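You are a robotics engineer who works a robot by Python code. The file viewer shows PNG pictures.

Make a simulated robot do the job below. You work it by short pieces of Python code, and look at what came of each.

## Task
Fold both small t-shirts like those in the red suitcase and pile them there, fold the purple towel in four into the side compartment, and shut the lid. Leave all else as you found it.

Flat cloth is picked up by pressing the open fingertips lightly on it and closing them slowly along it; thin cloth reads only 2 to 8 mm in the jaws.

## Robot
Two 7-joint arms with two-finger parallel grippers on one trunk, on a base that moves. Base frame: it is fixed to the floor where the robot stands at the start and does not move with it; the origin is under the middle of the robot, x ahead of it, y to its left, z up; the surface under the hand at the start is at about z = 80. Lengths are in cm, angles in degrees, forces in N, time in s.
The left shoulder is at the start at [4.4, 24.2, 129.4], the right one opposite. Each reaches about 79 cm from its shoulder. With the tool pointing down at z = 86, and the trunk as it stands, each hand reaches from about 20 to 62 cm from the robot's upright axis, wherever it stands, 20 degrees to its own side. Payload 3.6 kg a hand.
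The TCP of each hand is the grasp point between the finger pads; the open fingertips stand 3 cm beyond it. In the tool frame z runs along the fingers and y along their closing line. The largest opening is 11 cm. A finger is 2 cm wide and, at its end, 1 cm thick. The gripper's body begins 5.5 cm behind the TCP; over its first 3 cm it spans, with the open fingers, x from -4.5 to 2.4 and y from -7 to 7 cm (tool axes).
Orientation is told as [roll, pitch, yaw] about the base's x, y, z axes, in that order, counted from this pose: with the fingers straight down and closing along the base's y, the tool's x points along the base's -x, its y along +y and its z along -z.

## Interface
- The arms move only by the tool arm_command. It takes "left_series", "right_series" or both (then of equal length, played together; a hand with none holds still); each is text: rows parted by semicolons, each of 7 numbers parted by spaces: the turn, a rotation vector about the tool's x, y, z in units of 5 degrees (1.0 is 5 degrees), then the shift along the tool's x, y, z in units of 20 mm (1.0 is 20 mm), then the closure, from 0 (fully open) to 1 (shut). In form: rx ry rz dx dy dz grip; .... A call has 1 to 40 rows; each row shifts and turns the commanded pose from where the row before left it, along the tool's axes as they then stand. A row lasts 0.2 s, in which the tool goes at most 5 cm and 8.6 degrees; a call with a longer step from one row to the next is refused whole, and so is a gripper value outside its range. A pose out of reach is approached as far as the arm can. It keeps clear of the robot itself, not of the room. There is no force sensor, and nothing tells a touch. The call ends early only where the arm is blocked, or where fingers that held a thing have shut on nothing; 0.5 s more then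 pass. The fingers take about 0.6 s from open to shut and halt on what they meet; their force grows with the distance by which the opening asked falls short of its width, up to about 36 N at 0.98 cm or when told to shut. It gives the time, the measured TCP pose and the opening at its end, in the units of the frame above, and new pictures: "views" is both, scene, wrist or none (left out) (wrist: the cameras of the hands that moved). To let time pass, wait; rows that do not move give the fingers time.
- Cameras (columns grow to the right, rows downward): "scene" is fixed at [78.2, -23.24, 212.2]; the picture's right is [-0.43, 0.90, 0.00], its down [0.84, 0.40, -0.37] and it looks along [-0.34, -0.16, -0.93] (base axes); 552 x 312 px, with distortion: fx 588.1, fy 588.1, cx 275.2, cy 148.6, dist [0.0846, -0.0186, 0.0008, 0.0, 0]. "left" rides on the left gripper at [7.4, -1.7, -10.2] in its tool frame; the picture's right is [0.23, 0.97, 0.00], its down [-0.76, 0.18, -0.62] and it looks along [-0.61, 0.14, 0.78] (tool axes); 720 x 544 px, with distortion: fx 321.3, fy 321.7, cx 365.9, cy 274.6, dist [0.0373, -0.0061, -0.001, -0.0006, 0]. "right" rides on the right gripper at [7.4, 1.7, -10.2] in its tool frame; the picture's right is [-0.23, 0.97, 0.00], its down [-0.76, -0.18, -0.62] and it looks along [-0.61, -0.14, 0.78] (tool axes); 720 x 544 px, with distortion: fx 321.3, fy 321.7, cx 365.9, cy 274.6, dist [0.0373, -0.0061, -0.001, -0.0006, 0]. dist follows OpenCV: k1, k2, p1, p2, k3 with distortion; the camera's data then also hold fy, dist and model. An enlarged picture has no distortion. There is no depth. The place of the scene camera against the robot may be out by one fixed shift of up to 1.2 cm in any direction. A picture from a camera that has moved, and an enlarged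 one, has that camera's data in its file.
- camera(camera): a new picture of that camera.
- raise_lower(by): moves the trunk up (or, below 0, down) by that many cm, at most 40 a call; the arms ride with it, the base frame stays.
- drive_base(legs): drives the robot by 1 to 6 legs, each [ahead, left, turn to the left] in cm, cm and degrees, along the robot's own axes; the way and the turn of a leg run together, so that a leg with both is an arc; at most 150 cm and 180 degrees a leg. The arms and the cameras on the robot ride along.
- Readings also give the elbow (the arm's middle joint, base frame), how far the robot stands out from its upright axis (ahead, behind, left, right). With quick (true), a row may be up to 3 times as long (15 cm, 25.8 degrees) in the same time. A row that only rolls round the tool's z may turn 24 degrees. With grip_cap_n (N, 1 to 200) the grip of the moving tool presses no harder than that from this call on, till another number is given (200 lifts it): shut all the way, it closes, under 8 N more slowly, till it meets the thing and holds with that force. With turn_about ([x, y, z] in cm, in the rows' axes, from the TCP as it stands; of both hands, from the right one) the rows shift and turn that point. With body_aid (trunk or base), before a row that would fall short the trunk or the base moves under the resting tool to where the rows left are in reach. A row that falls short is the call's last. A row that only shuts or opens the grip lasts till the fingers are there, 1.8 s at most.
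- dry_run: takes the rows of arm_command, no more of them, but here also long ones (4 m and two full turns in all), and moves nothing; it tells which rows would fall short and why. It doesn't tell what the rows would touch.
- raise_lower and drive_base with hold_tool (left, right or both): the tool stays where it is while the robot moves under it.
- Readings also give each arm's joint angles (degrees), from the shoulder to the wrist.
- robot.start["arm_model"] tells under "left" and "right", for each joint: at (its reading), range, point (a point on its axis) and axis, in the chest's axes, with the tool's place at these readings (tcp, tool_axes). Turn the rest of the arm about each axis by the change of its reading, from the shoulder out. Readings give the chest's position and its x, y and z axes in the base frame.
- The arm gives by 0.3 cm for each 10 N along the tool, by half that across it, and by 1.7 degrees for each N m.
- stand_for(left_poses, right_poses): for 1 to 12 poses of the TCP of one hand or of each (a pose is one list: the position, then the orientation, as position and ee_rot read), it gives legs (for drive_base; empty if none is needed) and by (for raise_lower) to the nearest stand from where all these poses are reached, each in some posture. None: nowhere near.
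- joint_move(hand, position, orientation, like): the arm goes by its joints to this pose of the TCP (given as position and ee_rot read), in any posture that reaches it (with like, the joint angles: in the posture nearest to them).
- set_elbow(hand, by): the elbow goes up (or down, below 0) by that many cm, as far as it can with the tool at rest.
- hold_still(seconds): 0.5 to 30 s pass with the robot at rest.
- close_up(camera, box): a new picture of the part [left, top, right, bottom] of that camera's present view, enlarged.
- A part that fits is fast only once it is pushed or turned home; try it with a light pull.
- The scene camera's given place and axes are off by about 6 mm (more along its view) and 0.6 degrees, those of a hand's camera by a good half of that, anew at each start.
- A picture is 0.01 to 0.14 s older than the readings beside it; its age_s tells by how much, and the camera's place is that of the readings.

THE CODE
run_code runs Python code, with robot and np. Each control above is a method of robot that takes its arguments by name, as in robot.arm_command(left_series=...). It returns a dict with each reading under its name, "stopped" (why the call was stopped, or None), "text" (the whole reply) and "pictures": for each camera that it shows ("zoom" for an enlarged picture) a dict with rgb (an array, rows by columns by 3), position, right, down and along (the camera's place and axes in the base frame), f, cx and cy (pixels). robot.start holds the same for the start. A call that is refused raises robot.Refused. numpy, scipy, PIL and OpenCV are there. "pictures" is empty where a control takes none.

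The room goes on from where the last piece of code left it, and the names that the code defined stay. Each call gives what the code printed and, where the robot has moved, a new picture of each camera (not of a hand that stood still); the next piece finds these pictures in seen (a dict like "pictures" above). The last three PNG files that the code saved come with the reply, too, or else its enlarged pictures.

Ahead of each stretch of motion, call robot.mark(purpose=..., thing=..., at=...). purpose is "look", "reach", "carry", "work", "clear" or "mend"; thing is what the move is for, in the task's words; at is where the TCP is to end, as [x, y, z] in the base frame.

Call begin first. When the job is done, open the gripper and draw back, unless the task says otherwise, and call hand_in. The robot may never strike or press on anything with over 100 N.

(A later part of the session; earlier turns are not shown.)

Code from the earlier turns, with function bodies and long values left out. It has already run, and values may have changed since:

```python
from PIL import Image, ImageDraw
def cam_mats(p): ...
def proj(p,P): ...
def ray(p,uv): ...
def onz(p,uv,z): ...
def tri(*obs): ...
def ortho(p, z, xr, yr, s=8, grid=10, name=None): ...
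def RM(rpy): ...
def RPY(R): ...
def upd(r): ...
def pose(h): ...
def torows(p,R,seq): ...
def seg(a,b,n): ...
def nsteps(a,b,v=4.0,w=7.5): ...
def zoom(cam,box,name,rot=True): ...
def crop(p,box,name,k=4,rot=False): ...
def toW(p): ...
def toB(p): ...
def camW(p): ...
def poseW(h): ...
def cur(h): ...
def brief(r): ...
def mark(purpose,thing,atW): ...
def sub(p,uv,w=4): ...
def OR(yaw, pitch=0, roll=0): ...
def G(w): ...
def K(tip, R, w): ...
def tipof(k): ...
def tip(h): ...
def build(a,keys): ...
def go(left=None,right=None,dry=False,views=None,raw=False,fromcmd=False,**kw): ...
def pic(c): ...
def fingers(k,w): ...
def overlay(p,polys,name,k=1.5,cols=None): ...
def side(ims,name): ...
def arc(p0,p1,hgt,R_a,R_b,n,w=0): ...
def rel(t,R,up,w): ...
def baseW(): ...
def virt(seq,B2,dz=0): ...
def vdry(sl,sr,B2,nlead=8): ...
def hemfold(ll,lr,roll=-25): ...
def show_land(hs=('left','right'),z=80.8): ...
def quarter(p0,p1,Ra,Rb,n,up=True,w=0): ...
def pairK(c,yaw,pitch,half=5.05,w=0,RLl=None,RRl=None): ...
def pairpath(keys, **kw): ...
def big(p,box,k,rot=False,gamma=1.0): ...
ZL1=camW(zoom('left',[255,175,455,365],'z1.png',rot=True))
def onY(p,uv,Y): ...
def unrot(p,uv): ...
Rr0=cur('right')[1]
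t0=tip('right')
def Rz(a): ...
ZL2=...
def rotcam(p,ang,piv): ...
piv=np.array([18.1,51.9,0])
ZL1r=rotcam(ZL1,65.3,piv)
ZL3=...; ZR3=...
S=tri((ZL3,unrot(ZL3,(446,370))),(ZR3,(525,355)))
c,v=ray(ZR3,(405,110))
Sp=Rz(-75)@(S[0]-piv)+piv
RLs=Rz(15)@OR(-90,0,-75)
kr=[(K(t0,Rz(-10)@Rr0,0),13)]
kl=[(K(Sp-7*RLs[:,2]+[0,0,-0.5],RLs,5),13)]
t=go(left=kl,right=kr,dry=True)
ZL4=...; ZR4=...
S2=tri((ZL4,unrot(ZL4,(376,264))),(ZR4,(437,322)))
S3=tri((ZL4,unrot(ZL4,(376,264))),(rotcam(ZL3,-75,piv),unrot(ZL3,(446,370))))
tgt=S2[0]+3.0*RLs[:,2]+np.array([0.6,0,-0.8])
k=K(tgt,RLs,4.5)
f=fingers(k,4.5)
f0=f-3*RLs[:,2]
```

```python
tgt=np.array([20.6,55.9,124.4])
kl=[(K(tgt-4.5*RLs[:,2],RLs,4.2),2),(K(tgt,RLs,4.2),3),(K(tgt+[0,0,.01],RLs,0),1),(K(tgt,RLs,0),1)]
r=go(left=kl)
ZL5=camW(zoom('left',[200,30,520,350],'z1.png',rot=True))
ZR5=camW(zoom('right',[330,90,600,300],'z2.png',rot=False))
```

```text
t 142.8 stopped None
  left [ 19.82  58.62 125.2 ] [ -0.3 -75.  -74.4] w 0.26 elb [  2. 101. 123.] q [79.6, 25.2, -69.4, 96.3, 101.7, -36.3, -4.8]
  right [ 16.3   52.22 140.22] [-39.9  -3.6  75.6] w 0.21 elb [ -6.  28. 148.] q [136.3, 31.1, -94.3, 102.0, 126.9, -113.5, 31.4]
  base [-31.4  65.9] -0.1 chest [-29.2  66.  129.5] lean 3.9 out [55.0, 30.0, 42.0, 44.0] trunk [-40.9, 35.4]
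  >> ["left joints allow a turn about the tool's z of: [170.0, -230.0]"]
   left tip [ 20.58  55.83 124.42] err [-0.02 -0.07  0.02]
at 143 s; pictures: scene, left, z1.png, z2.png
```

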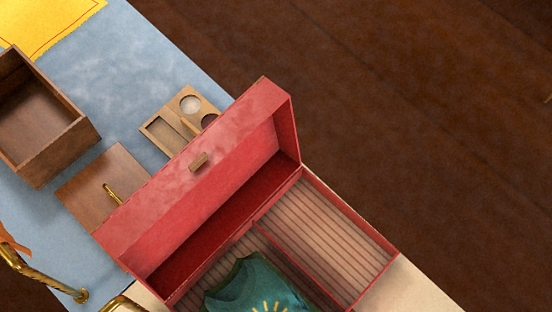

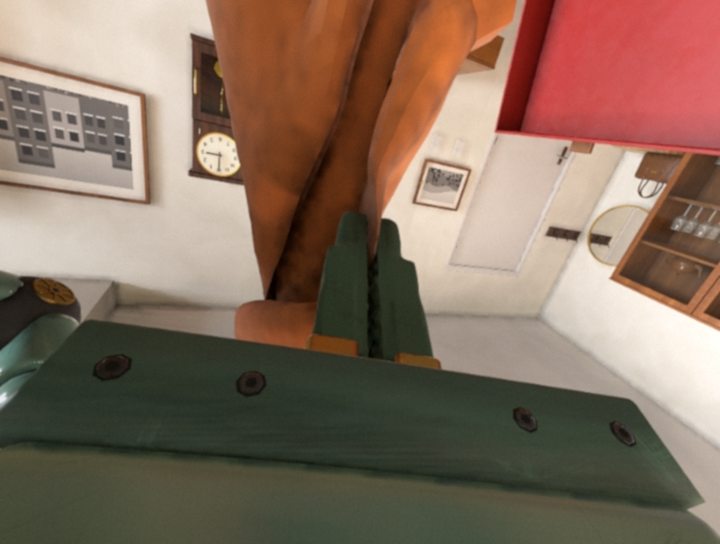

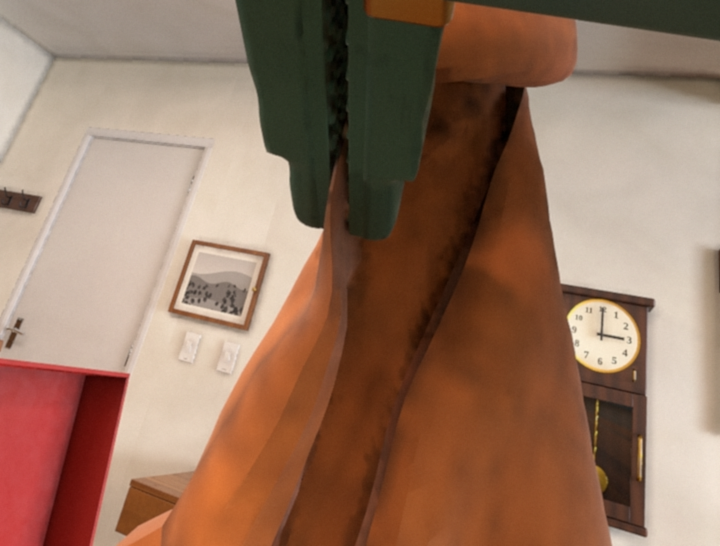

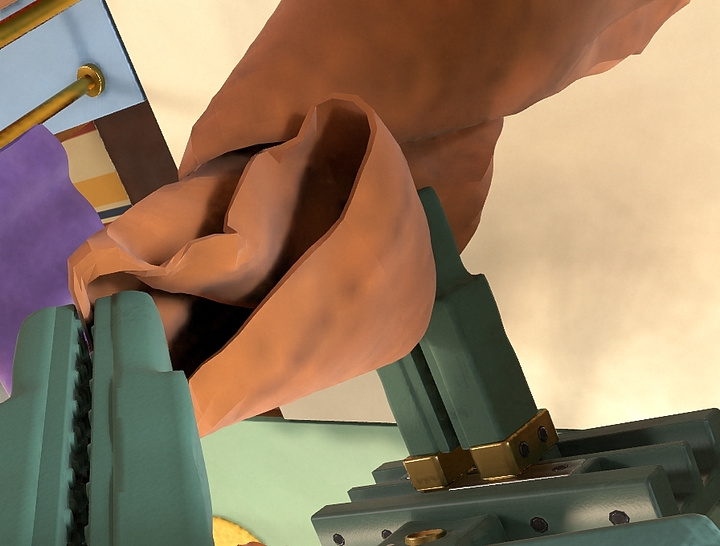

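```python
Rr1=cur('right')[1]; t1=tip('right')
RLh=OR(-90,0,-65); RRv=OR(90,0,65)
kr=[(K(t1,Rr1,4),1),(K(t1-4*Rr1[:,2]+[0,-2,0],Rr1,5),2),(K([17,43,124],OR(88,-20,25),6),6),(K([20,50,101],RRv,6),8)]
kl=[(K(tgt,RLs,0),1),(K(tgt+[0,2,1],RLs,0),2),(K([20.5,66,134],Rz(7)@OR(-90,0,-70),0),6),(K([20,72,137],RLh,0),8)]
t=go(left=kl,right=kr,dry=True)
if 'every row' in t:
    mark('reach','orange small t-shirt',[20,62,99])
    r=go(left=kl,right=kr)
    RwJ=pic('right'); LwJ=pic('left')
    ZRJ=camW(zoom('right',[200,20,540,340],'z1.png',rot=True))
```

```text
17 rows: every row is in reach
t 147.3 stopped None
  left [ 20.12  74.8  138.33] [  0.3 -65.2 -90.4] w 0.26 elb [ -0. 106. 131.] q [94.1, 34.8, -56.7, 78.2, 153.6, -88.0, -15.6]
  right [ 20.    47.26 102.27] [ -0.2 -65.2  90. ] w 5.95 elb [ -7.  22. 116.] q [58.1, 45.2, -65.7, 71.4, 156.3, -76.6, -68.3]
  base [-31.4  65.9] -0.1 chest [-29.2  66.  129.5] lean 3.9 out [57.0, 30.0, 48.0, 52.0] trunk [-40.9, 35.4]
  >> ["left joints allow a turn about the tool's z of: [210.0, -190.0]", "right joints allow a turn about the tool's z of: [240.0, -160.0]"]
   left tip [ 20.11  72.08 137.07] err [0.11 0.08 0.07]
   right tip [ 20.02  49.98 101.01] err [ 0.02 -0.02  0.01]
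at 147 s; pictures: scene, right, left, z1.png
```

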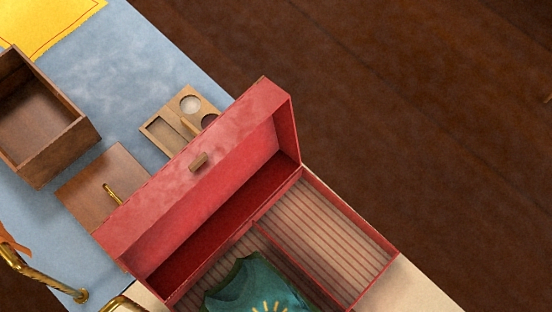

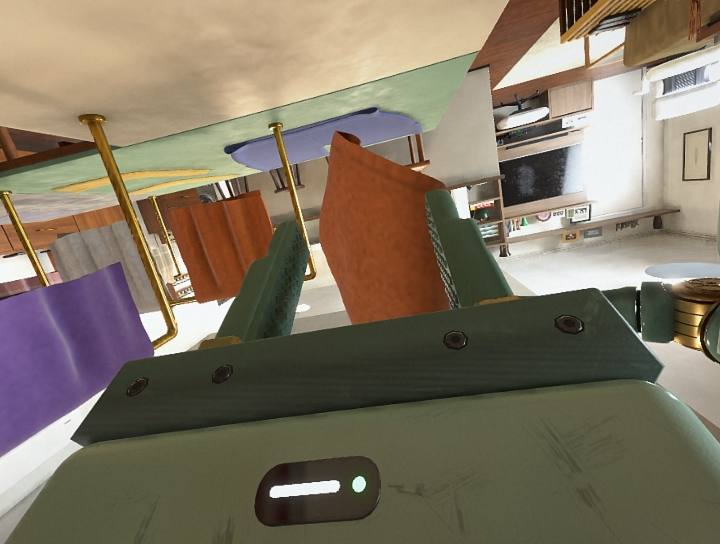

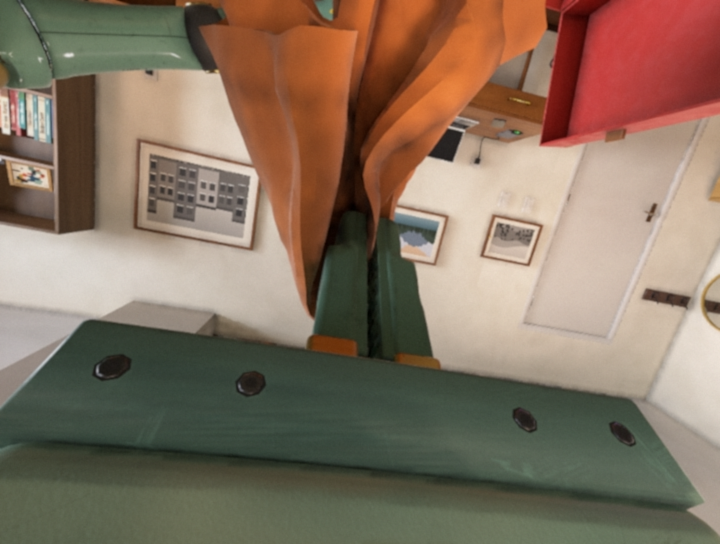

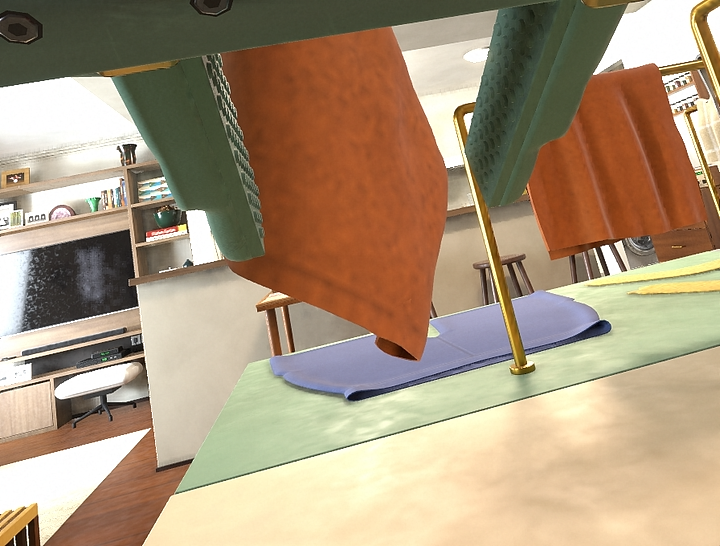

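```python
print(onY(ZRJ,[unrot(ZRJ,p) for p in[(228,262),(420,358),(447,190)]],66))
tl0=tip('left'); Rl0=cur('left')[1]
kl=[(K(tl0,Rz(55)@Rl0,0),10)]
RRs=Rz(-20)@OR(90,0,68)
kr=[(K([16,51,99],RRs,7),10)]
t=go(left=kl,right=kr,dry=True)
if 'every row' in t:
    r=go(left=kl,right=kr)
    RwK=pic('right'); LwK=pic('left')
    ZRK=camW(zoom('right',[200,20,540,340],'z1.png',rot=True))
```

```text
[[ 13.92  66.   100.36]
 [ 22.84  66.    93.52]
 [ 26.36  66.   101.74]]
10 rows: every row is in reach
t 153.1 stopped None
  left [ 17.86  73.61 138.28] [  0.6 -65.3 -35.7] w 0.26 elb [ -4. 110. 137.] q [109.8, 43.9, -74.9, 118.3, 85.6, -70.4, 69.9]
  right [ 15.03  48.37 100.14] [ -0.3 -67.8  70.3] w 6.85 elb [-15.  17. 115.] q [39.7, 56.9, -58.9, 98.7, 138.0, -38.2, -67.9]
  base [-31.4  66. ] -0.1 chest [-29.2  66.  129.5] lean 3.9 out [52.0, 30.0, 50.0, 56.0] trunk [-40.9, 35.4]
  >> ["left joints allow a turn about the tool's z of: [240.0, -100.0]", "right joints allow a turn about the tool's z of: [260.0, -130.0]"]
   left tip [ 20.1   72.05 137.03] err [-0.02 -0.03 -0.05]
   right tip [15.98 50.98 99.01] err [-0.02 -0.02  0.01]
at 153 s; pictures: scene, right, left, z1.png
```

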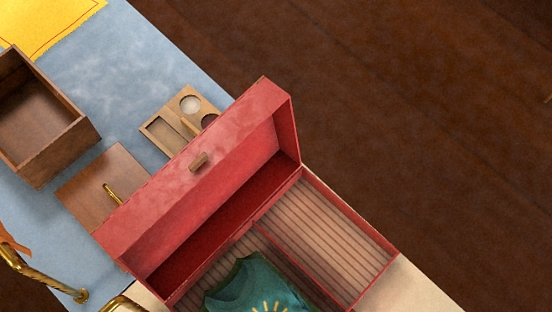

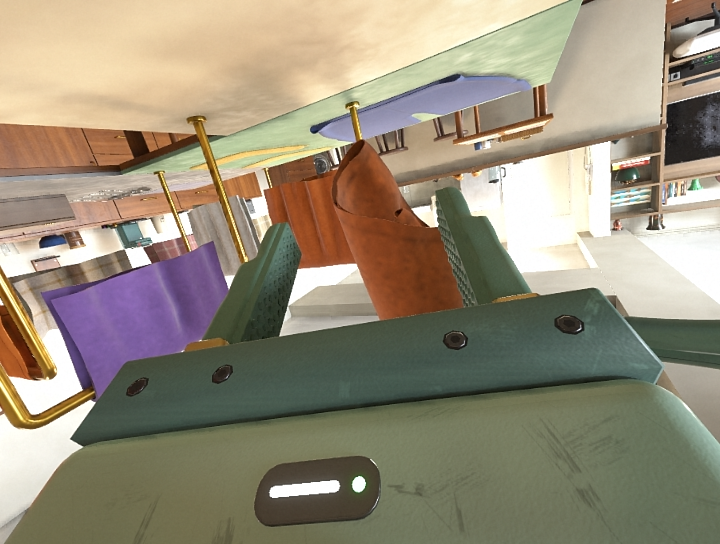

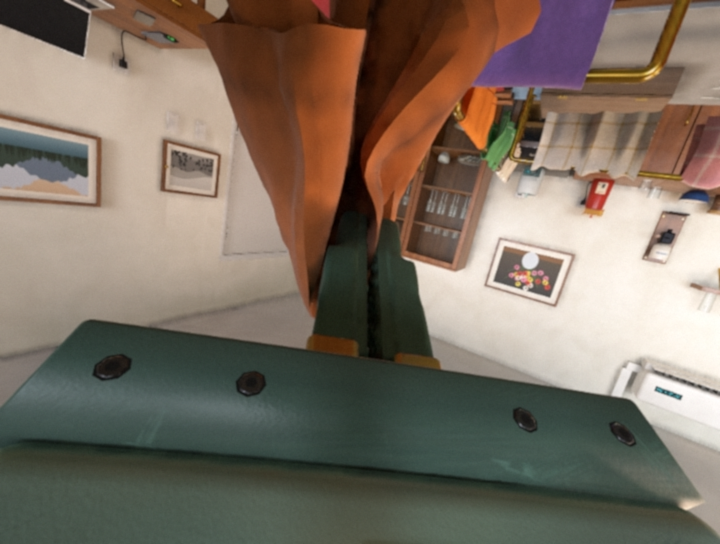

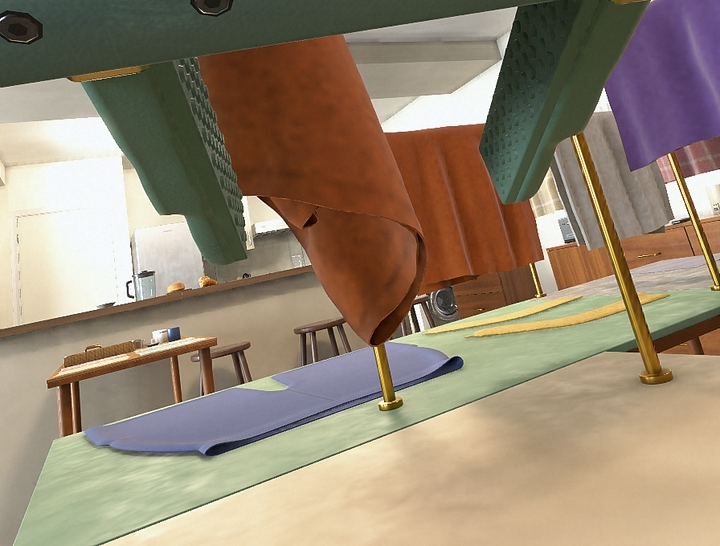

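```python
piv2=np.array([20.1,72.05,0])
print('H2',tri((rotcam(ZRJ,55,piv2),unrot(ZRJ,(420,358))),(ZRK,unrot(ZRK,(375,345)))))
kl=[(K(tl0,Rz(100)@Rl0,0),8)]
kr=[(K([14.5,52,100],RRs,8),8)]
t=go(left=kl,right=kr,dry=True)
if 'every row' in t:
    r=go(left=kl,right=kr)
    RwM=pic('right'); LwM=pic('left')
    ZRM=camW(zoom('right',[200,20,540,340],'z1.png',rot=True))
```

```text
H2 (array([24.96, 72.4 , 92.79]), [0.26, 0.26])
8 rows: every row is in reach
t 156.6 stopped None
  left [ 17.39  71.66 138.31] [  0.6 -65.3   9.3] w 0.26 elb [ -3.  97. 148.] q [130.9, 18.6, -95.8, 111.0, 100.0, -117.1, 137.9]
  right [ 13.5   49.45 101.17] [ -0.2 -67.7  70.1] w 7.95 elb [-15.  16. 115.] q [40.1, 58.9, -60.5, 104.2, 134.0, -34.2, -64.5]
  base [-31.4  66. ] -0.1 chest [-29.2  66.  129.5] lean 3.9 out [52.0, 30.0, 37.0, 57.0] trunk [-40.9, 35.4]
  >> ["left joints allow a turn about the tool's z of: [320.0, -30.0]", "right joints allow a turn about the tool's z of: [260.0, -130.0]"]
   left tip [ 20.08  72.13 137.06] err [-0.04  0.05 -0.02]
   right tip [ 14.46  52.06 100.03] err [-0.04  0.06  0.03]
at 157 s; pictures: scene, right, left, z1.png
```

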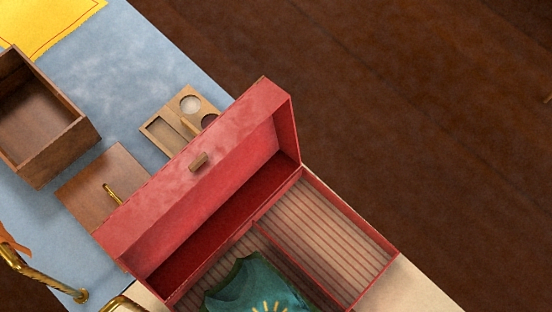

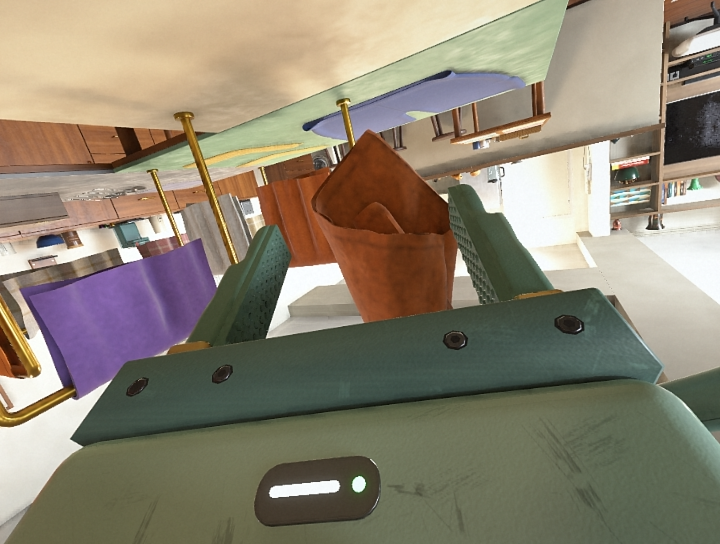

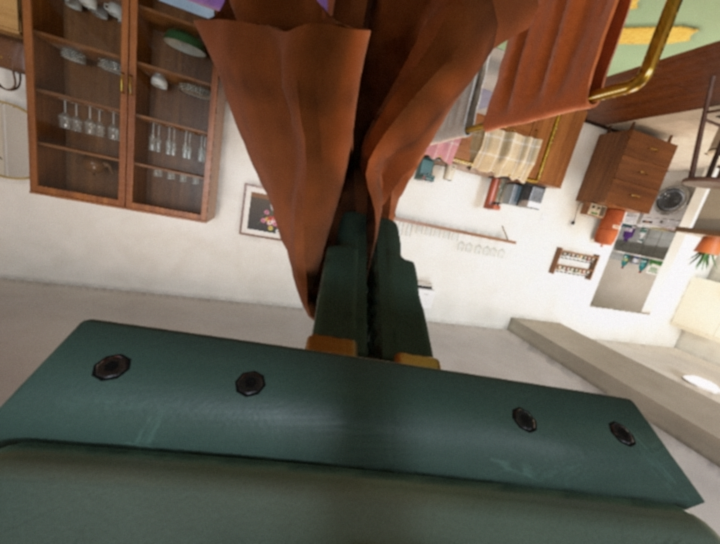

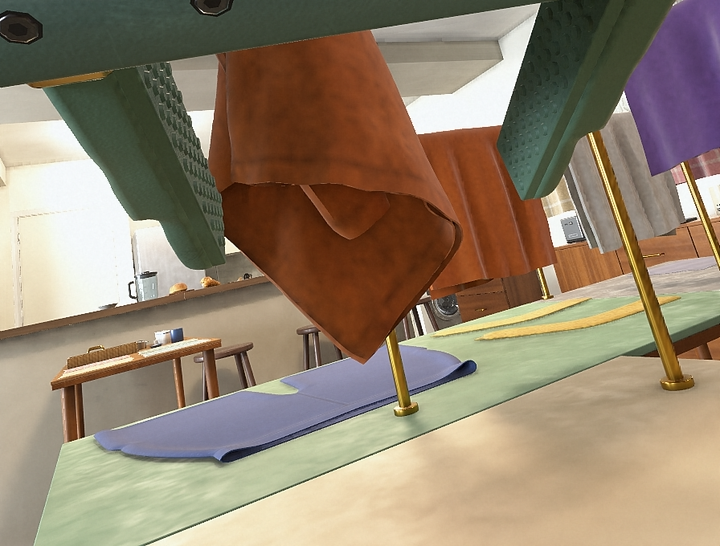

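```python
z=camW(robot.close_up(camera='right',box=[385,185,485,325])['pictures']['zoom'])
a=z['rgb'].astype(np.float32); a=255*(a/255)**0.6; Image.fromarray(a.astype(np.uint8)).rotate(180).resize((z['rgb'].shape[1]*3//2,z['rgb'].shape[0]*3//2)).save('c1.png')
# top view of rays
J=rotcam(ZRJ,100,piv2);Kk=rotcam(ZRK,45,piv2)
im=Image.new('RGB',(900,900),(30,30,30));dr=ImageDraw.Draw(im)
def px(P): return ((87-P[1])*30,(35-P[0])*30)
for x in range(5,36,5): dr.line([px((x,87)),px((x,57))],fill=(70,70,70)); dr.text(px((x,86.5)),f'x{x}')
for y in range(60,87,5): dr.line([px((35,y)),px((5,y))],fill=(70,70,70)); dr.text(px((34.5,y)),f'y{y}')
for cam,pts,col in[(J,{'L':(228,262),'R':(447,190),'H2':(420,358),'s':(375,335)},(255,80,80)),(Kk,{'bend':(422,235),'H2':(375,345),'fing':(243,196),'S2':(312,222)},(80,255,80)),(ZRM,{'H1':(231,182),'bend':(461,230),'H2':(365,362),'S2':(350,238),'rear':(212,170)},(100,160,255))]:
    for n,uv in pts.items():
        c,v=ray(cam,unrot(cam,uv)); dr.line([px(c+v[0]*15),px(c+v[0]*60)],fill=col)
        for d in(28,34,40,46): P=c+v[0]*d; dr.text(px(P),f'{n} z{P[2]:.0f}',fill=col)
q=px(piv2);dr.ellipse([q[0]-4,q[1]-4,q[0]+4,q[1]+4],fill=(255,255,0)); im.save('c2.png')
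```

```text
at 158 s; pictures: c1.png, c2.png
```

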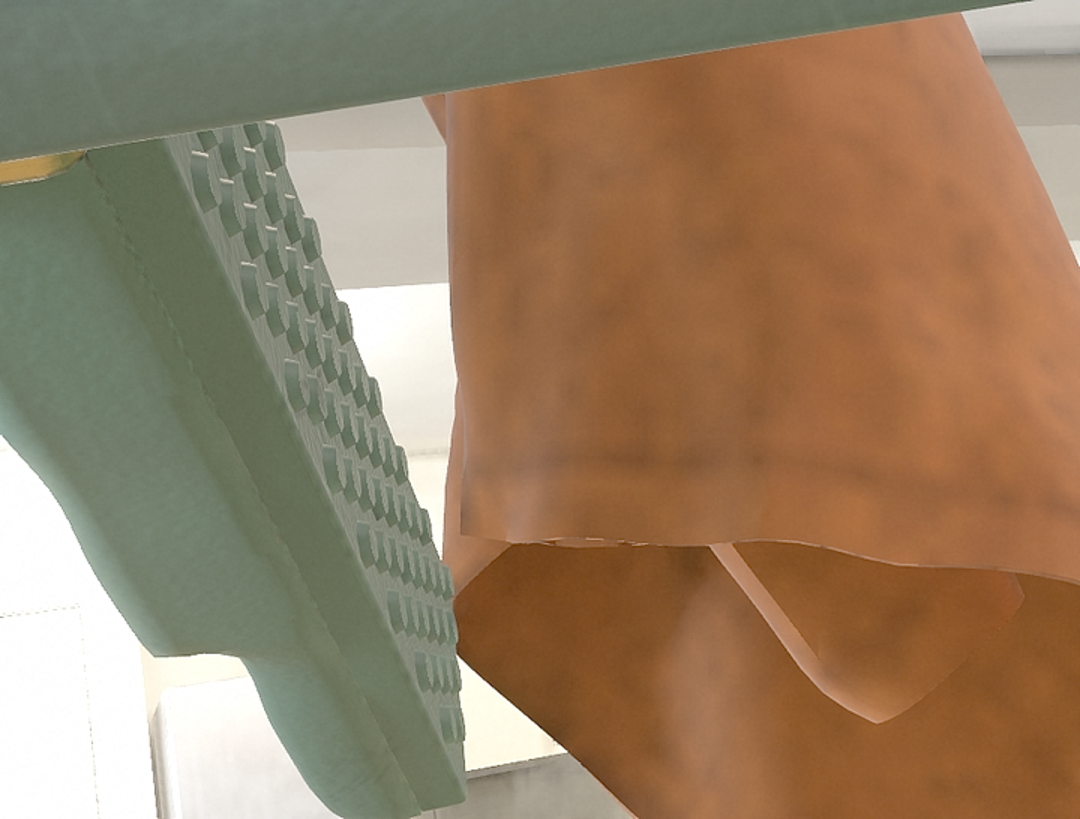

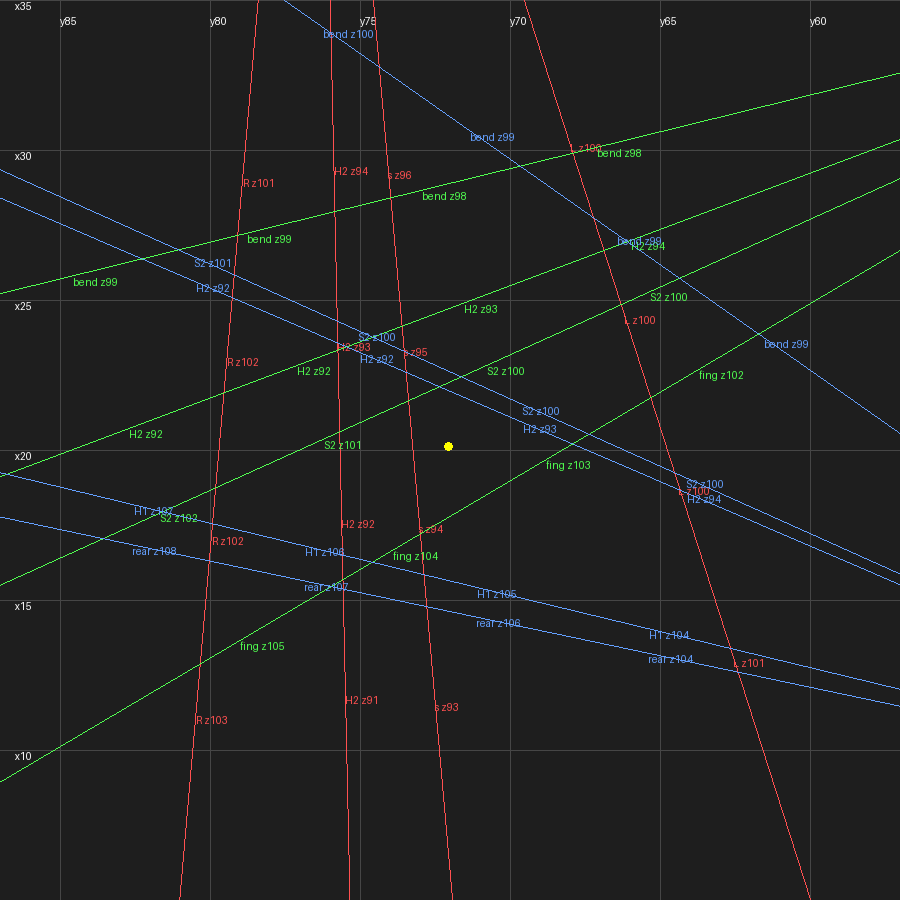

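```python
H1e=Rz(20)@(np.array([14.5,67,104.3])-piv2)+piv2; print(H1e)
RRs=Rz(-57)@OR(90,0,75)
kl=[(K(tl0,Rz(120)@Rl0,0),8)]
kr=[(K(H1e-7*RRs[:,2]+[0,0,1.0],RRs,6),8)]
t=go(left=kl,right=kr,dry=True)
if 'every row' in t:
    r=go(left=kl,right=kr)
    RwN=pic('right')
    ZRN=camW(zoom('right',[200,20,540,340],'z1.png',rot=True))
```

```text
[ 16.56  65.39 104.3 ]
8 rows: every row is in reach
t 160.4 stopped None
  left [ 17.79  70.69 138.34] [  0.5 -64.9  29.4] w 0.26 elb [ -5.  90. 151.] q [139.5, 4.1, -107.4, 96.0, 118.8, -125.4, 154.4]
  right [  8.5   60.1  107.94] [  0.9 -75.2  32.3] w 5.95 elb [ -3.  23. 123.] q [81.4, 41.6, -118.6, 137.0, 132.3, 79.0, -100.1]
  base [-31.4  65.9] -0.1 chest [-29.2  66.  129.5] lean 3.9 out [52.0, 30.0, 30.0, 50.0] trunk [-40.9, 35.4]
  >> ["left joints allow a turn about the tool's z of: [340.0, -20.0]", "right joints allow a turn about the tool's z of: [340.0, -90.0]"]
   left tip [ 20.14  72.05 137.07] err [ 0.03 -0.03 -0.  ]
   right tip [ 10.92  61.68 107.17] err [ 0.03 -0.02  0.06]
at 160 s; pictures: scene, right, left, z1.png
```

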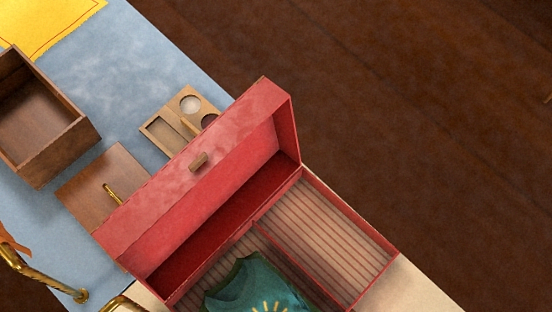

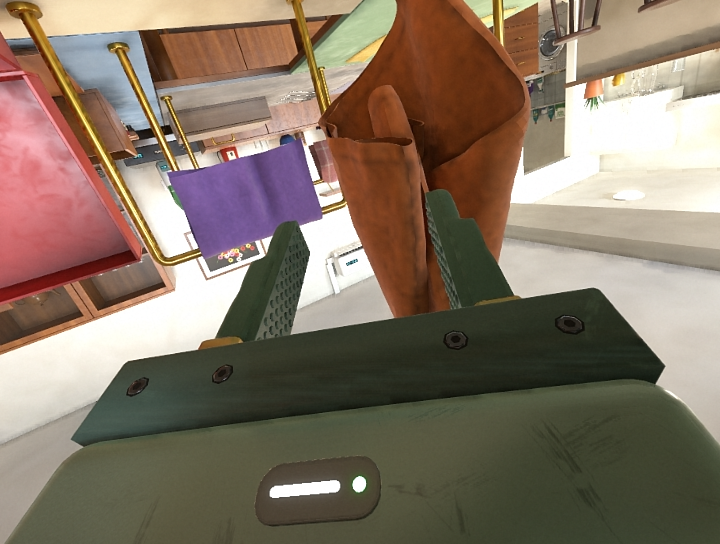

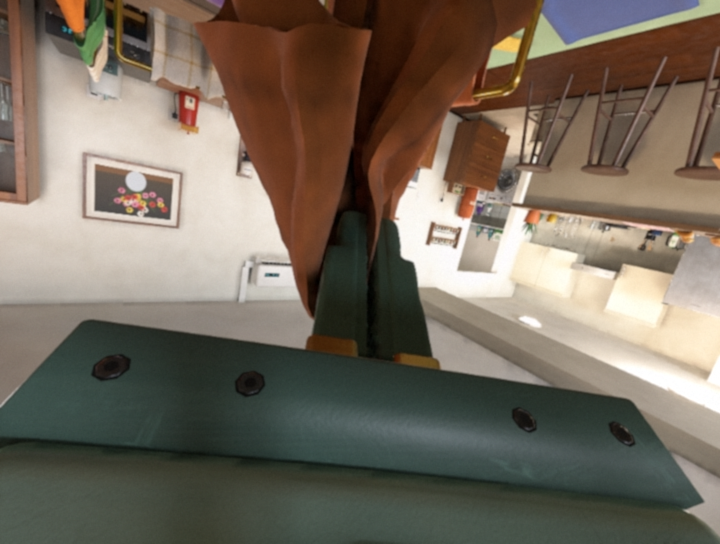

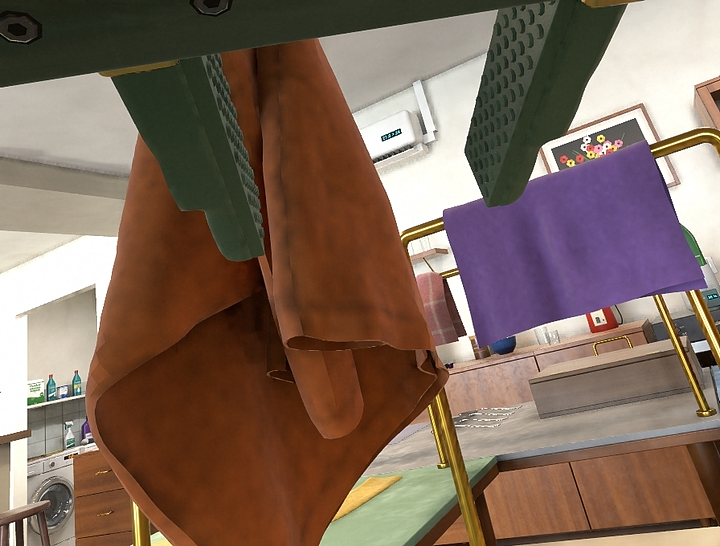

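```python
M=rotcam(ZRM,20.1,piv2)
H1=tri((M,unrot(M,(231,182))),(ZRN,unrot(ZRN,(286,343)))); print('H1',H1)
print('hem2',tri((M,unrot(M,(300,183))),(ZRN,unrot(ZRN,(385,343)))),tri((M,unrot(M,(330,184))),(ZRN,unrot(ZRN,(385,343)))))
print('H2',tri((M,unrot(M,(365,362))),(RwN,(400,-5))),'S2',tri((M,unrot(M,(350,238))),(ZRN,unrot(ZRN,(335,438)))))
print('seam up',tri((M,unrot(M,(227,90))),(ZRN,unrot(ZRN,(283,150)))))
def epi(src,uv,dst,dr,k,col):
    c,v=ray(src,unrot(src,uv)); P=c+v[0]*np.linspace(22,45,6)[:,None]; q=proj(dst,P); q=np.c_[dst['rgb'].shape[1]-1-q[:,0],dst['rgb'].shape[0]-1-q[:,1]]*k
    dr.line([tuple(x) for x in q],fill=col)
im=Image.fromarray(ZRN['rgb']).rotate(180).resize((1080,819)); dr=ImageDraw.Draw(im)
for uv in[(231,182),(260,183),(300,183),(340,185),(380,191),(420,198),(227,90)]: epi(M,uv,ZRN,dr,1.5,(0,255,255))
im.save('c1.png')
```

```text
H1 (array([ 16.08,  69.05, 104.49]), [0.08, 0.08])
hem2 (array([ 19.96,  67.02, 103.49]), [0.1, 0.1]) (array([ 21.62,  67.92, 103.38]), [0.23, 0.23])
H2 (array([22.21, 74.64, 93.69]), [1.04, 1.04]) S2 (array([ 22.39,  71.92, 100.21]), [0.01, 0.01])
seam up (array([ 16.51,  68.2 , 110.96]), [1.05, 1.05])
at 160 s; pictures: c1.png
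```

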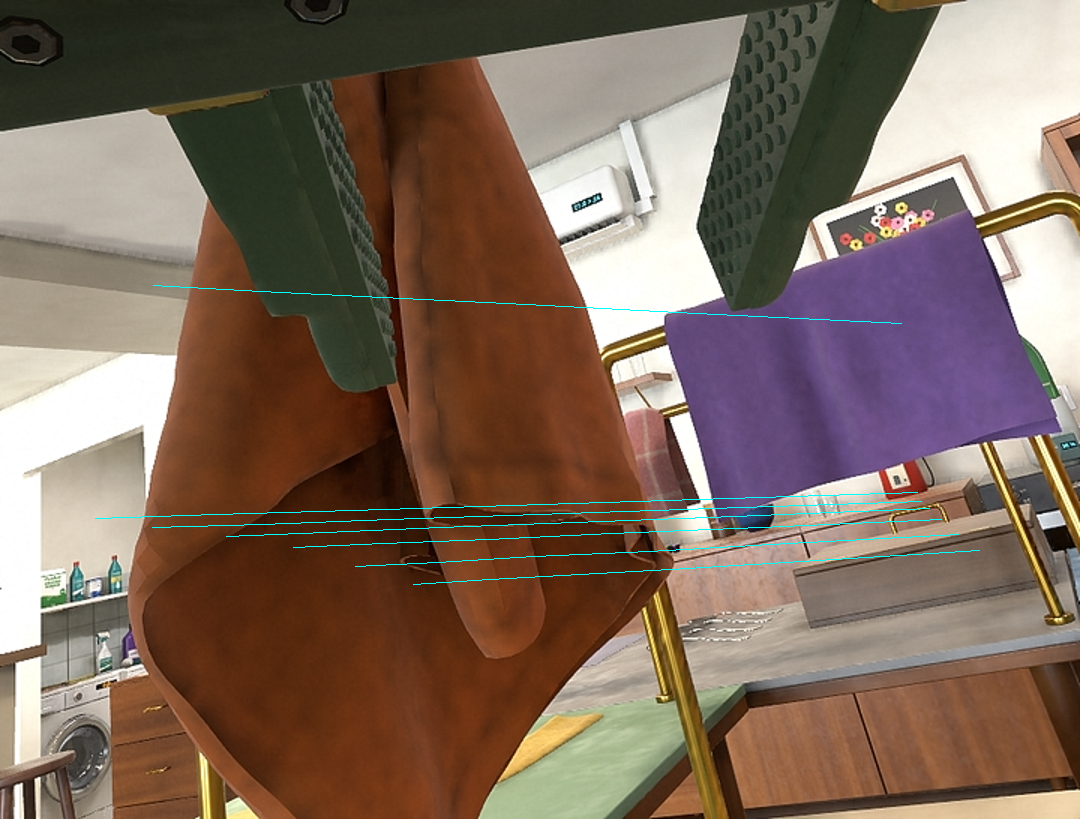

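```python
for hd in(-3,3,8):
    RRg=Rz(hd-90)@OR(90,0,75)
    g=np.array([18.9,68.5,106.0]); pre=g-7*RRg[:,2]
    kr=[(K(pre,RRg,4),6)]
    t=go(right=kr+[(K(g,RRg,3.6),3)],dry=True)
    if 'every row' in t:
        r=go(right=kr); RwO=pic('right'); ZRO=camW(zoom('right',[220,40,520,330],'z1.png',rot=True))
        f=fingers(K(g,RRg,3.6),3.6); overlay(RwO,[*f,*(f-3*RRg[:,2])],'c1.png',k=1.5,cols=[(0,0,255)]*2+[(0,255,0)]*2)
        break
```

```text
9 rows: right hand would fall short: row 5, 6 (row 5: the arm would meet the robot's body; short by 1.5 cm and 6.0 degrees; another posture of the arm reaches the last pose; with body_aid the robot looks for a place from which the rows are in reach)
9 rows: right hand would fall short: row 5, 6 (row 5: the arm would meet the robot's body; short by 0.5 cm and 2.0 degrees; another posture of the arm reaches the last pose; with body_aid the robot looks for a place from which the rows are in reach)
9 rows: every row is in reach
t 162.3 stopped None
  left [ 17.77  70.67 138.34] [  0.6 -64.9  29.3] w 0.26 elb [ -5.  90. 151.] q [139.4, 4.1, -107.4, 96.0, 118.7, -125.4, 154.4]
  right [  9.26  66.83 108.54] [  0.4 -74.9   8.6] w 4.05 elb [  2.  38. 119.] q [76.9, 12.3, -110.5, 125.2, 121.0, 134.2, -125.5]
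  base [-31.4  66. ] -0.1 chest [-29.2  66.  129.5] lean 3.9 out [52.0, 30.0, 30.0, 36.0] trunk [-40.9, 35.4]
  >> ["right joints allow a turn about the tool's z of: [330.0, -10.0]"]
   right tip [ 12.12  67.28 107.76] err [-0.08 -0.28 -0.05]
at 162 s; pictures: scene, right, z1.png, c1.png
```

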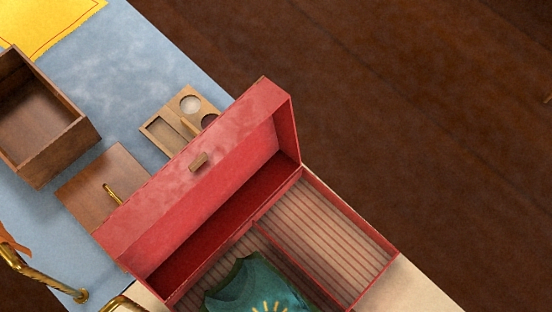

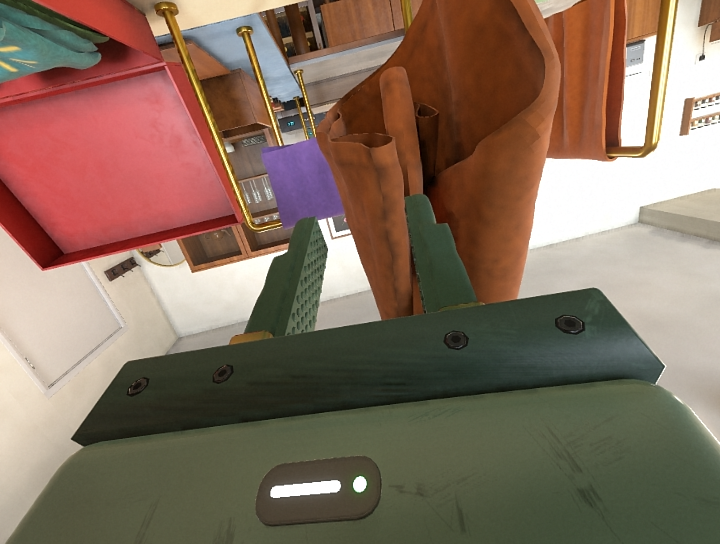

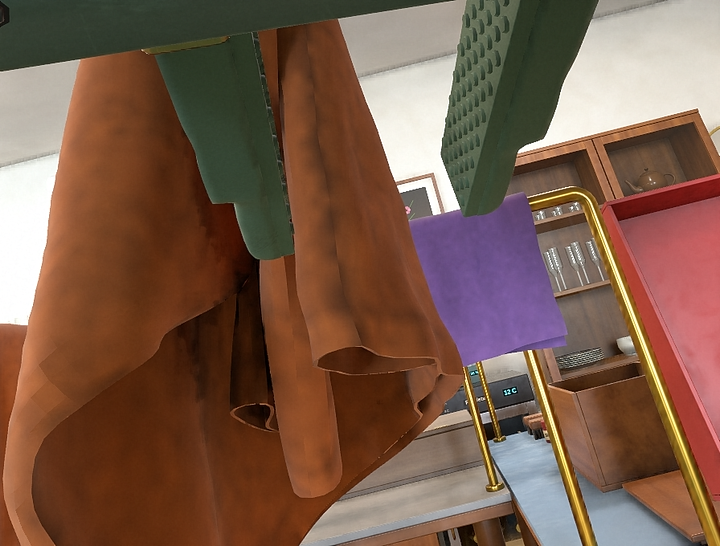

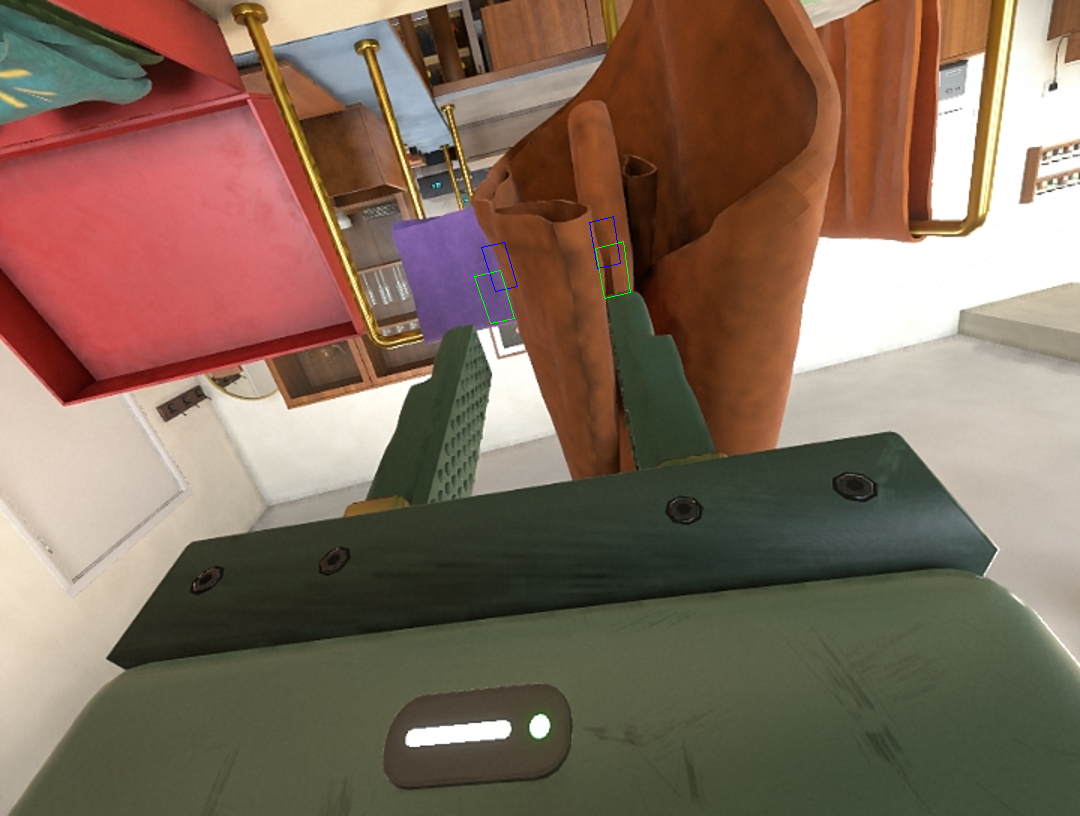

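```python
print(tri((ZRO,unrot(ZRO,(322,362))),(ZRN,unrot(ZRN,(286,343)))),tri((ZRO,unrot(ZRO,(322,362))),(M,unrot(M,(231,182)))))
g=np.array([18.7,68.8,106.0])
kr=[(K(g-4*RRg[:,2],RRg,4.1),2),(K(g,RRg,4.1),3),(K(g+[0,0,.01],RRg,0),1),(K(g,RRg,0),1)]
r=go(right=kr)
```

```text
(array([ 17.29,  69.98, 104.5 ]), [0.02, 0.02]) (array([ 16.  ,  69.75, 104.59]), [0.11, 0.11])
t 165.8 stopped None
  left [ 17.78  70.69 138.33] [  0.6 -64.9  29.3] w 0.26 elb [ -5.  90. 151.] q [139.4, 4.1, -107.5, 96.0, 118.7, -125.4, 154.5]
  right [ 15.91  68.4  106.8 ] [  0.4 -74.8   7.6] w 0.26 elb [  2.  38. 118.] q [73.4, 12.5, -104.7, 110.9, 133.0, 113.0, -116.2]
  base [-31.4  65.9] -0.1 chest [-29.2  66.  129.6] lean 3.9 out [52.0, 30.0, 30.0, 34.0] trunk [-40.9, 35.4]
  >> ["right joints allow a turn about the tool's z of: [270.0, -100.0]"]
   right tip [ 18.77  68.8  106.01] err [0.07 0.   0.01]
at 166 s; pictures: scene, right
```

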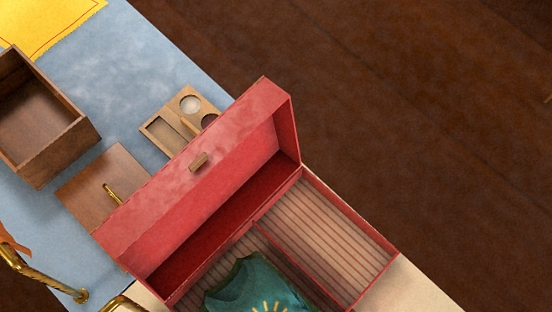

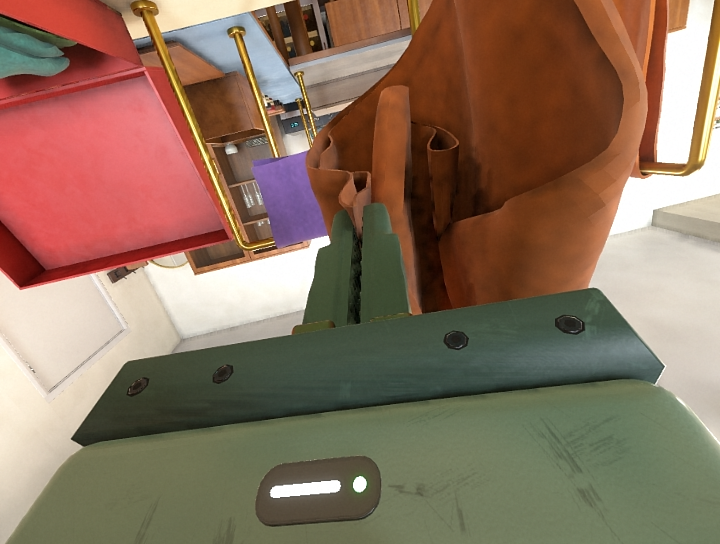

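```python
RLf=OR(-90,-20,-45); RRf=OR(90,-20,10)
kl=[(K([21,76,134],Rz(70)@OR(-90,0,-60),0),7),(K([23,81,128],Rz(20)@OR(-90,0,-52),0),7),(K([25,84,124],RLf,0),7)]
kr=[(K([20,62,109],Rz(-50)@OR(90,0,60),0),7),(K([23,56,117],Rz(-25)@OR(90,0,35),0),7),(K([25,53,124],RRf,0),7)]
t=go(left=kl,right=kr,dry=True)
```

```text
21 rows: right hand would fall short: row 9, 10, 12 (row 9: joint 3, 5 at its end (1 is at the shoulder); short by 0.9 cm and 3.0 degrees; another posture of the arm reaches the last pose; with body_aid the robot looks for a place from which the rows are in reach)
at 166 s; pictures: scene
```

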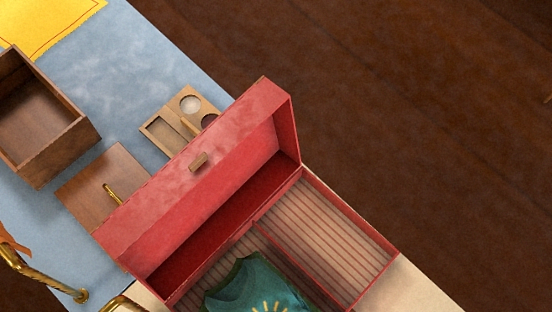

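```python
import io,contextlib
def quiet(**kw):
    with contextlib.redirect_stdout(io.StringIO()): return go(dry=True,**kw)
cands={
'a':[(K([17,60,106],Rz(-45)@OR(90,0,73),0),6),(K([18,56,108],Rz(-10)@OR(90,0,65),0),6),(K([23,54,117],OR(90,-8,38),0),6),(K([25,53,124],RRf,0),6)],
'b':[(K([20,62,107],Rz(-45)@OR(90,0,75),0),6),(K([22,57,111],Rz(-5)@OR(90,0,72),0),6),(K([24,54,118],OR(90,-8,40),0),6),(K([25,53,124],RRf,0),6)],
}
for n,kr in cands.items(): print(n,quiet(right=kr))
```

```text
a every row is in reach
b every row is in reach
at 166 s; pictures: scene
```

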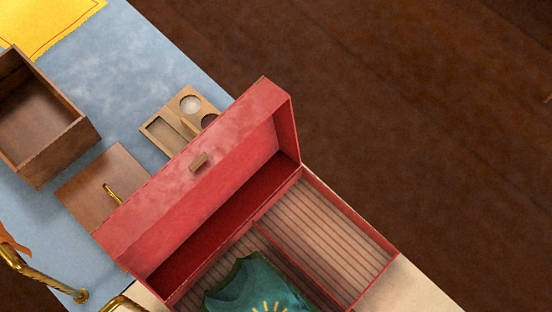

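```python
kl=[(K([21,74,133],Rz(80)@OR(-90,0,-62),0),6),(K([22,78,130],Rz(40)@OR(-90,0,-56),0),6),(K([24,82,127],Rz(10)@OR(-90,-8,-50),0),6),(K([25,84,124],RLf,0),6)]
kr=cands['b']
sl=build(cur('left'),kl);sr=build(cur('right'),kr); print([round(float(np.linalg.norm(tipof(a)-tipof(b))),1) for a,b in zip(sl,sr)])
t=go(left=kl,right=kr,dry=True)
if 'every row' in t:
    mark('work','orange small t-shirt',[25,53,127])
    r=go(left=kl,right=kr)
```

```text
[30.6, 30.0, 29.5, 29.1, 28.8, 28.7, 28.2, 27.9, 27.8, 27.8, 28.0, 28.3, 28.1, 28.0, 28.1, 28.4, 28.8, 29.4, 29.5, 29.6, 29.8, 30.1, 30.5, 31.0]
24 rows: every row is in reach
t 171.7 stopped None
  left [ 24.02  86.02 125.99] [ 20.1 -45.  -90. ] w 0.26 elb [ -6. 113. 130.] q [91.3, 52.1, -69.4, 90.6, 130.0, -75.9, -23.7]
  right [ 23.86  52.57 126.87] [-20.4  -9.8  89.9] w 0.26 elb [ -1.  28. 139.] q [114.4, 32.3, -92.8, 87.2, 124.1, -95.4, -3.4]
  base [-31.4  66. ] -0.1 chest [-29.2  66.1 129.6] lean 3.9 out [59.0, 30.0, 54.0, 45.0] trunk [-40.9, 35.4]
  >> ["left joints allow a turn about the tool's z of: [160.0, -220.0]", "right joints allow a turn about the tool's z of: [210.0, -200.0]"]
   left tip [ 25.05  84.03 124.  ] err [ 0.05  0.03 -0.  ]
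   right tip [ 24.9   53.05 124.1 ] err [-0.1   0.05  0.1 ]
at 172 s; pictures: scene, right, left
```

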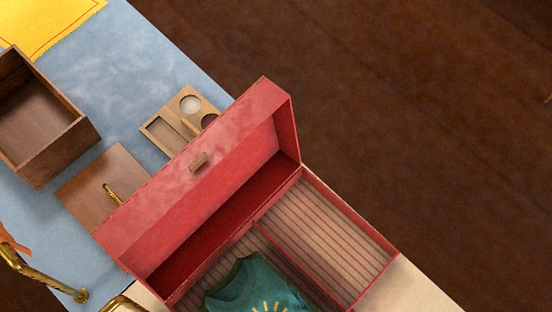

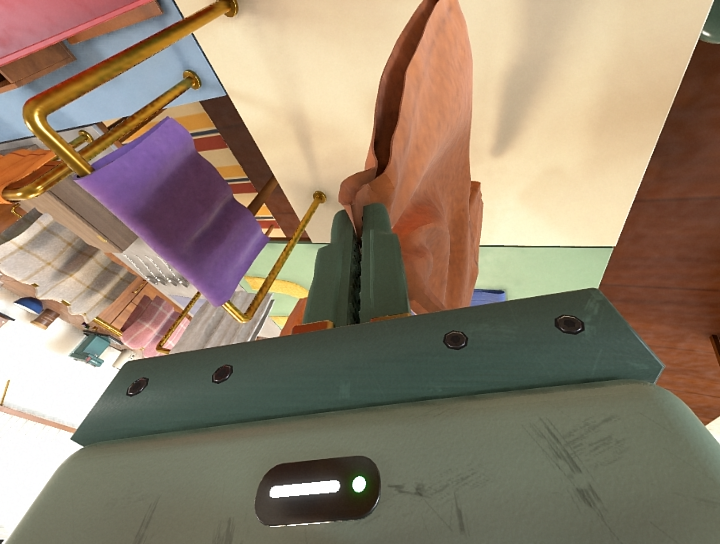

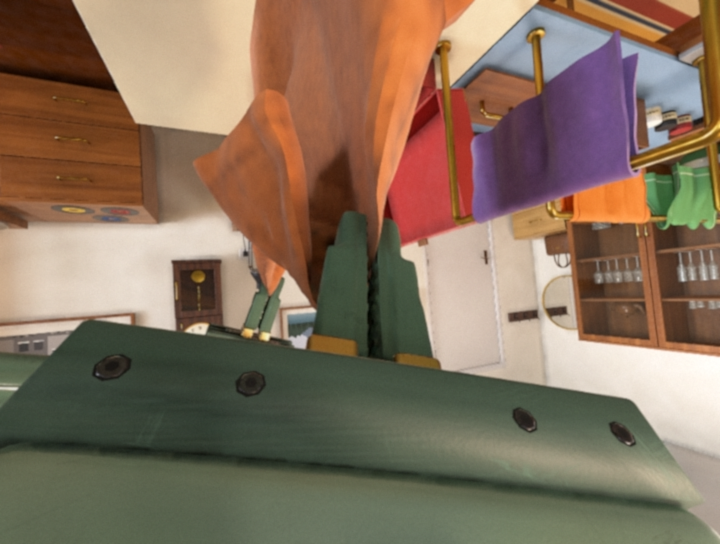

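```python
LwP=pic('left');RwP=pic('right')
ZLP=camW(zoom('left',[170,0,490,345],'z1.png',rot=True))
ZRP=camW(zoom('right',[270,0,560,335],'z2.png',rot=True))
```

```text
at 173 s; pictures: z1.png, z2.png
```

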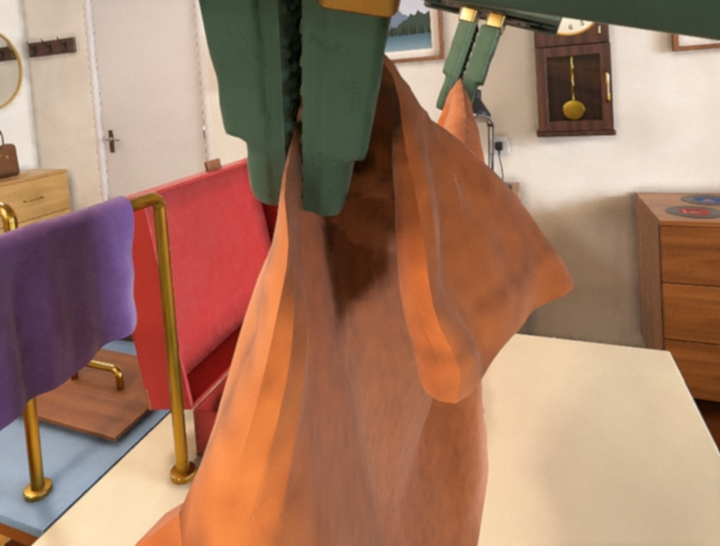

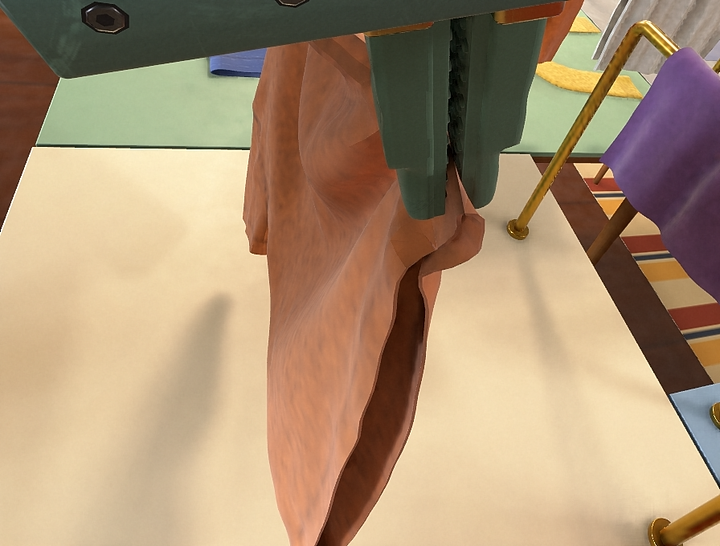

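```python
RLf=OR(-90,-20,-15)
kl=[(K([25,86.5,123],RLf,0),6)]; kr=[(K([25,52.5,124],RRf,0),6)]
r=go(left=kl,right=kr)
LwP=pic('left');RwP=pic('right')
ZLP=camW(zoom('left',[200,0,480,260],'z1.png',rot=False))
```

```text
t 174.4 stopped None
  left [ 23.99  87.15 125.76] [ 20.2 -14.9 -90. ] w 0.26 elb [ -3. 110. 134.] q [104.5, 44.4, -80.7, 89.7, 122.9, -98.8, -10.4]
  right [ 23.95  52.01 126.79] [-19.9 -10.3  89.9] w 0.26 elb [ -1.  27. 139.] q [114.0, 32.9, -92.5, 86.9, 124.7, -95.4, -4.3]
  base [-31.4  65.9] -0.1 chest [-29.2  66.  129.6] lean 3.9 out [59.0, 30.0, 51.0, 46.0] trunk [-40.9, 35.4]
  >> ["left joints allow a turn about the tool's z of: [190.0, -210.0]", "right joints allow a turn about the tool's z of: [210.0, -180.0]"]
   left tip [ 25.03  86.42 123.04] err [ 0.03 -0.08  0.04]
   right tip [ 24.97  52.51 124.01] err [-0.03  0.01  0.01]
at 175 s; pictures: scene, right, left, z1.png
```

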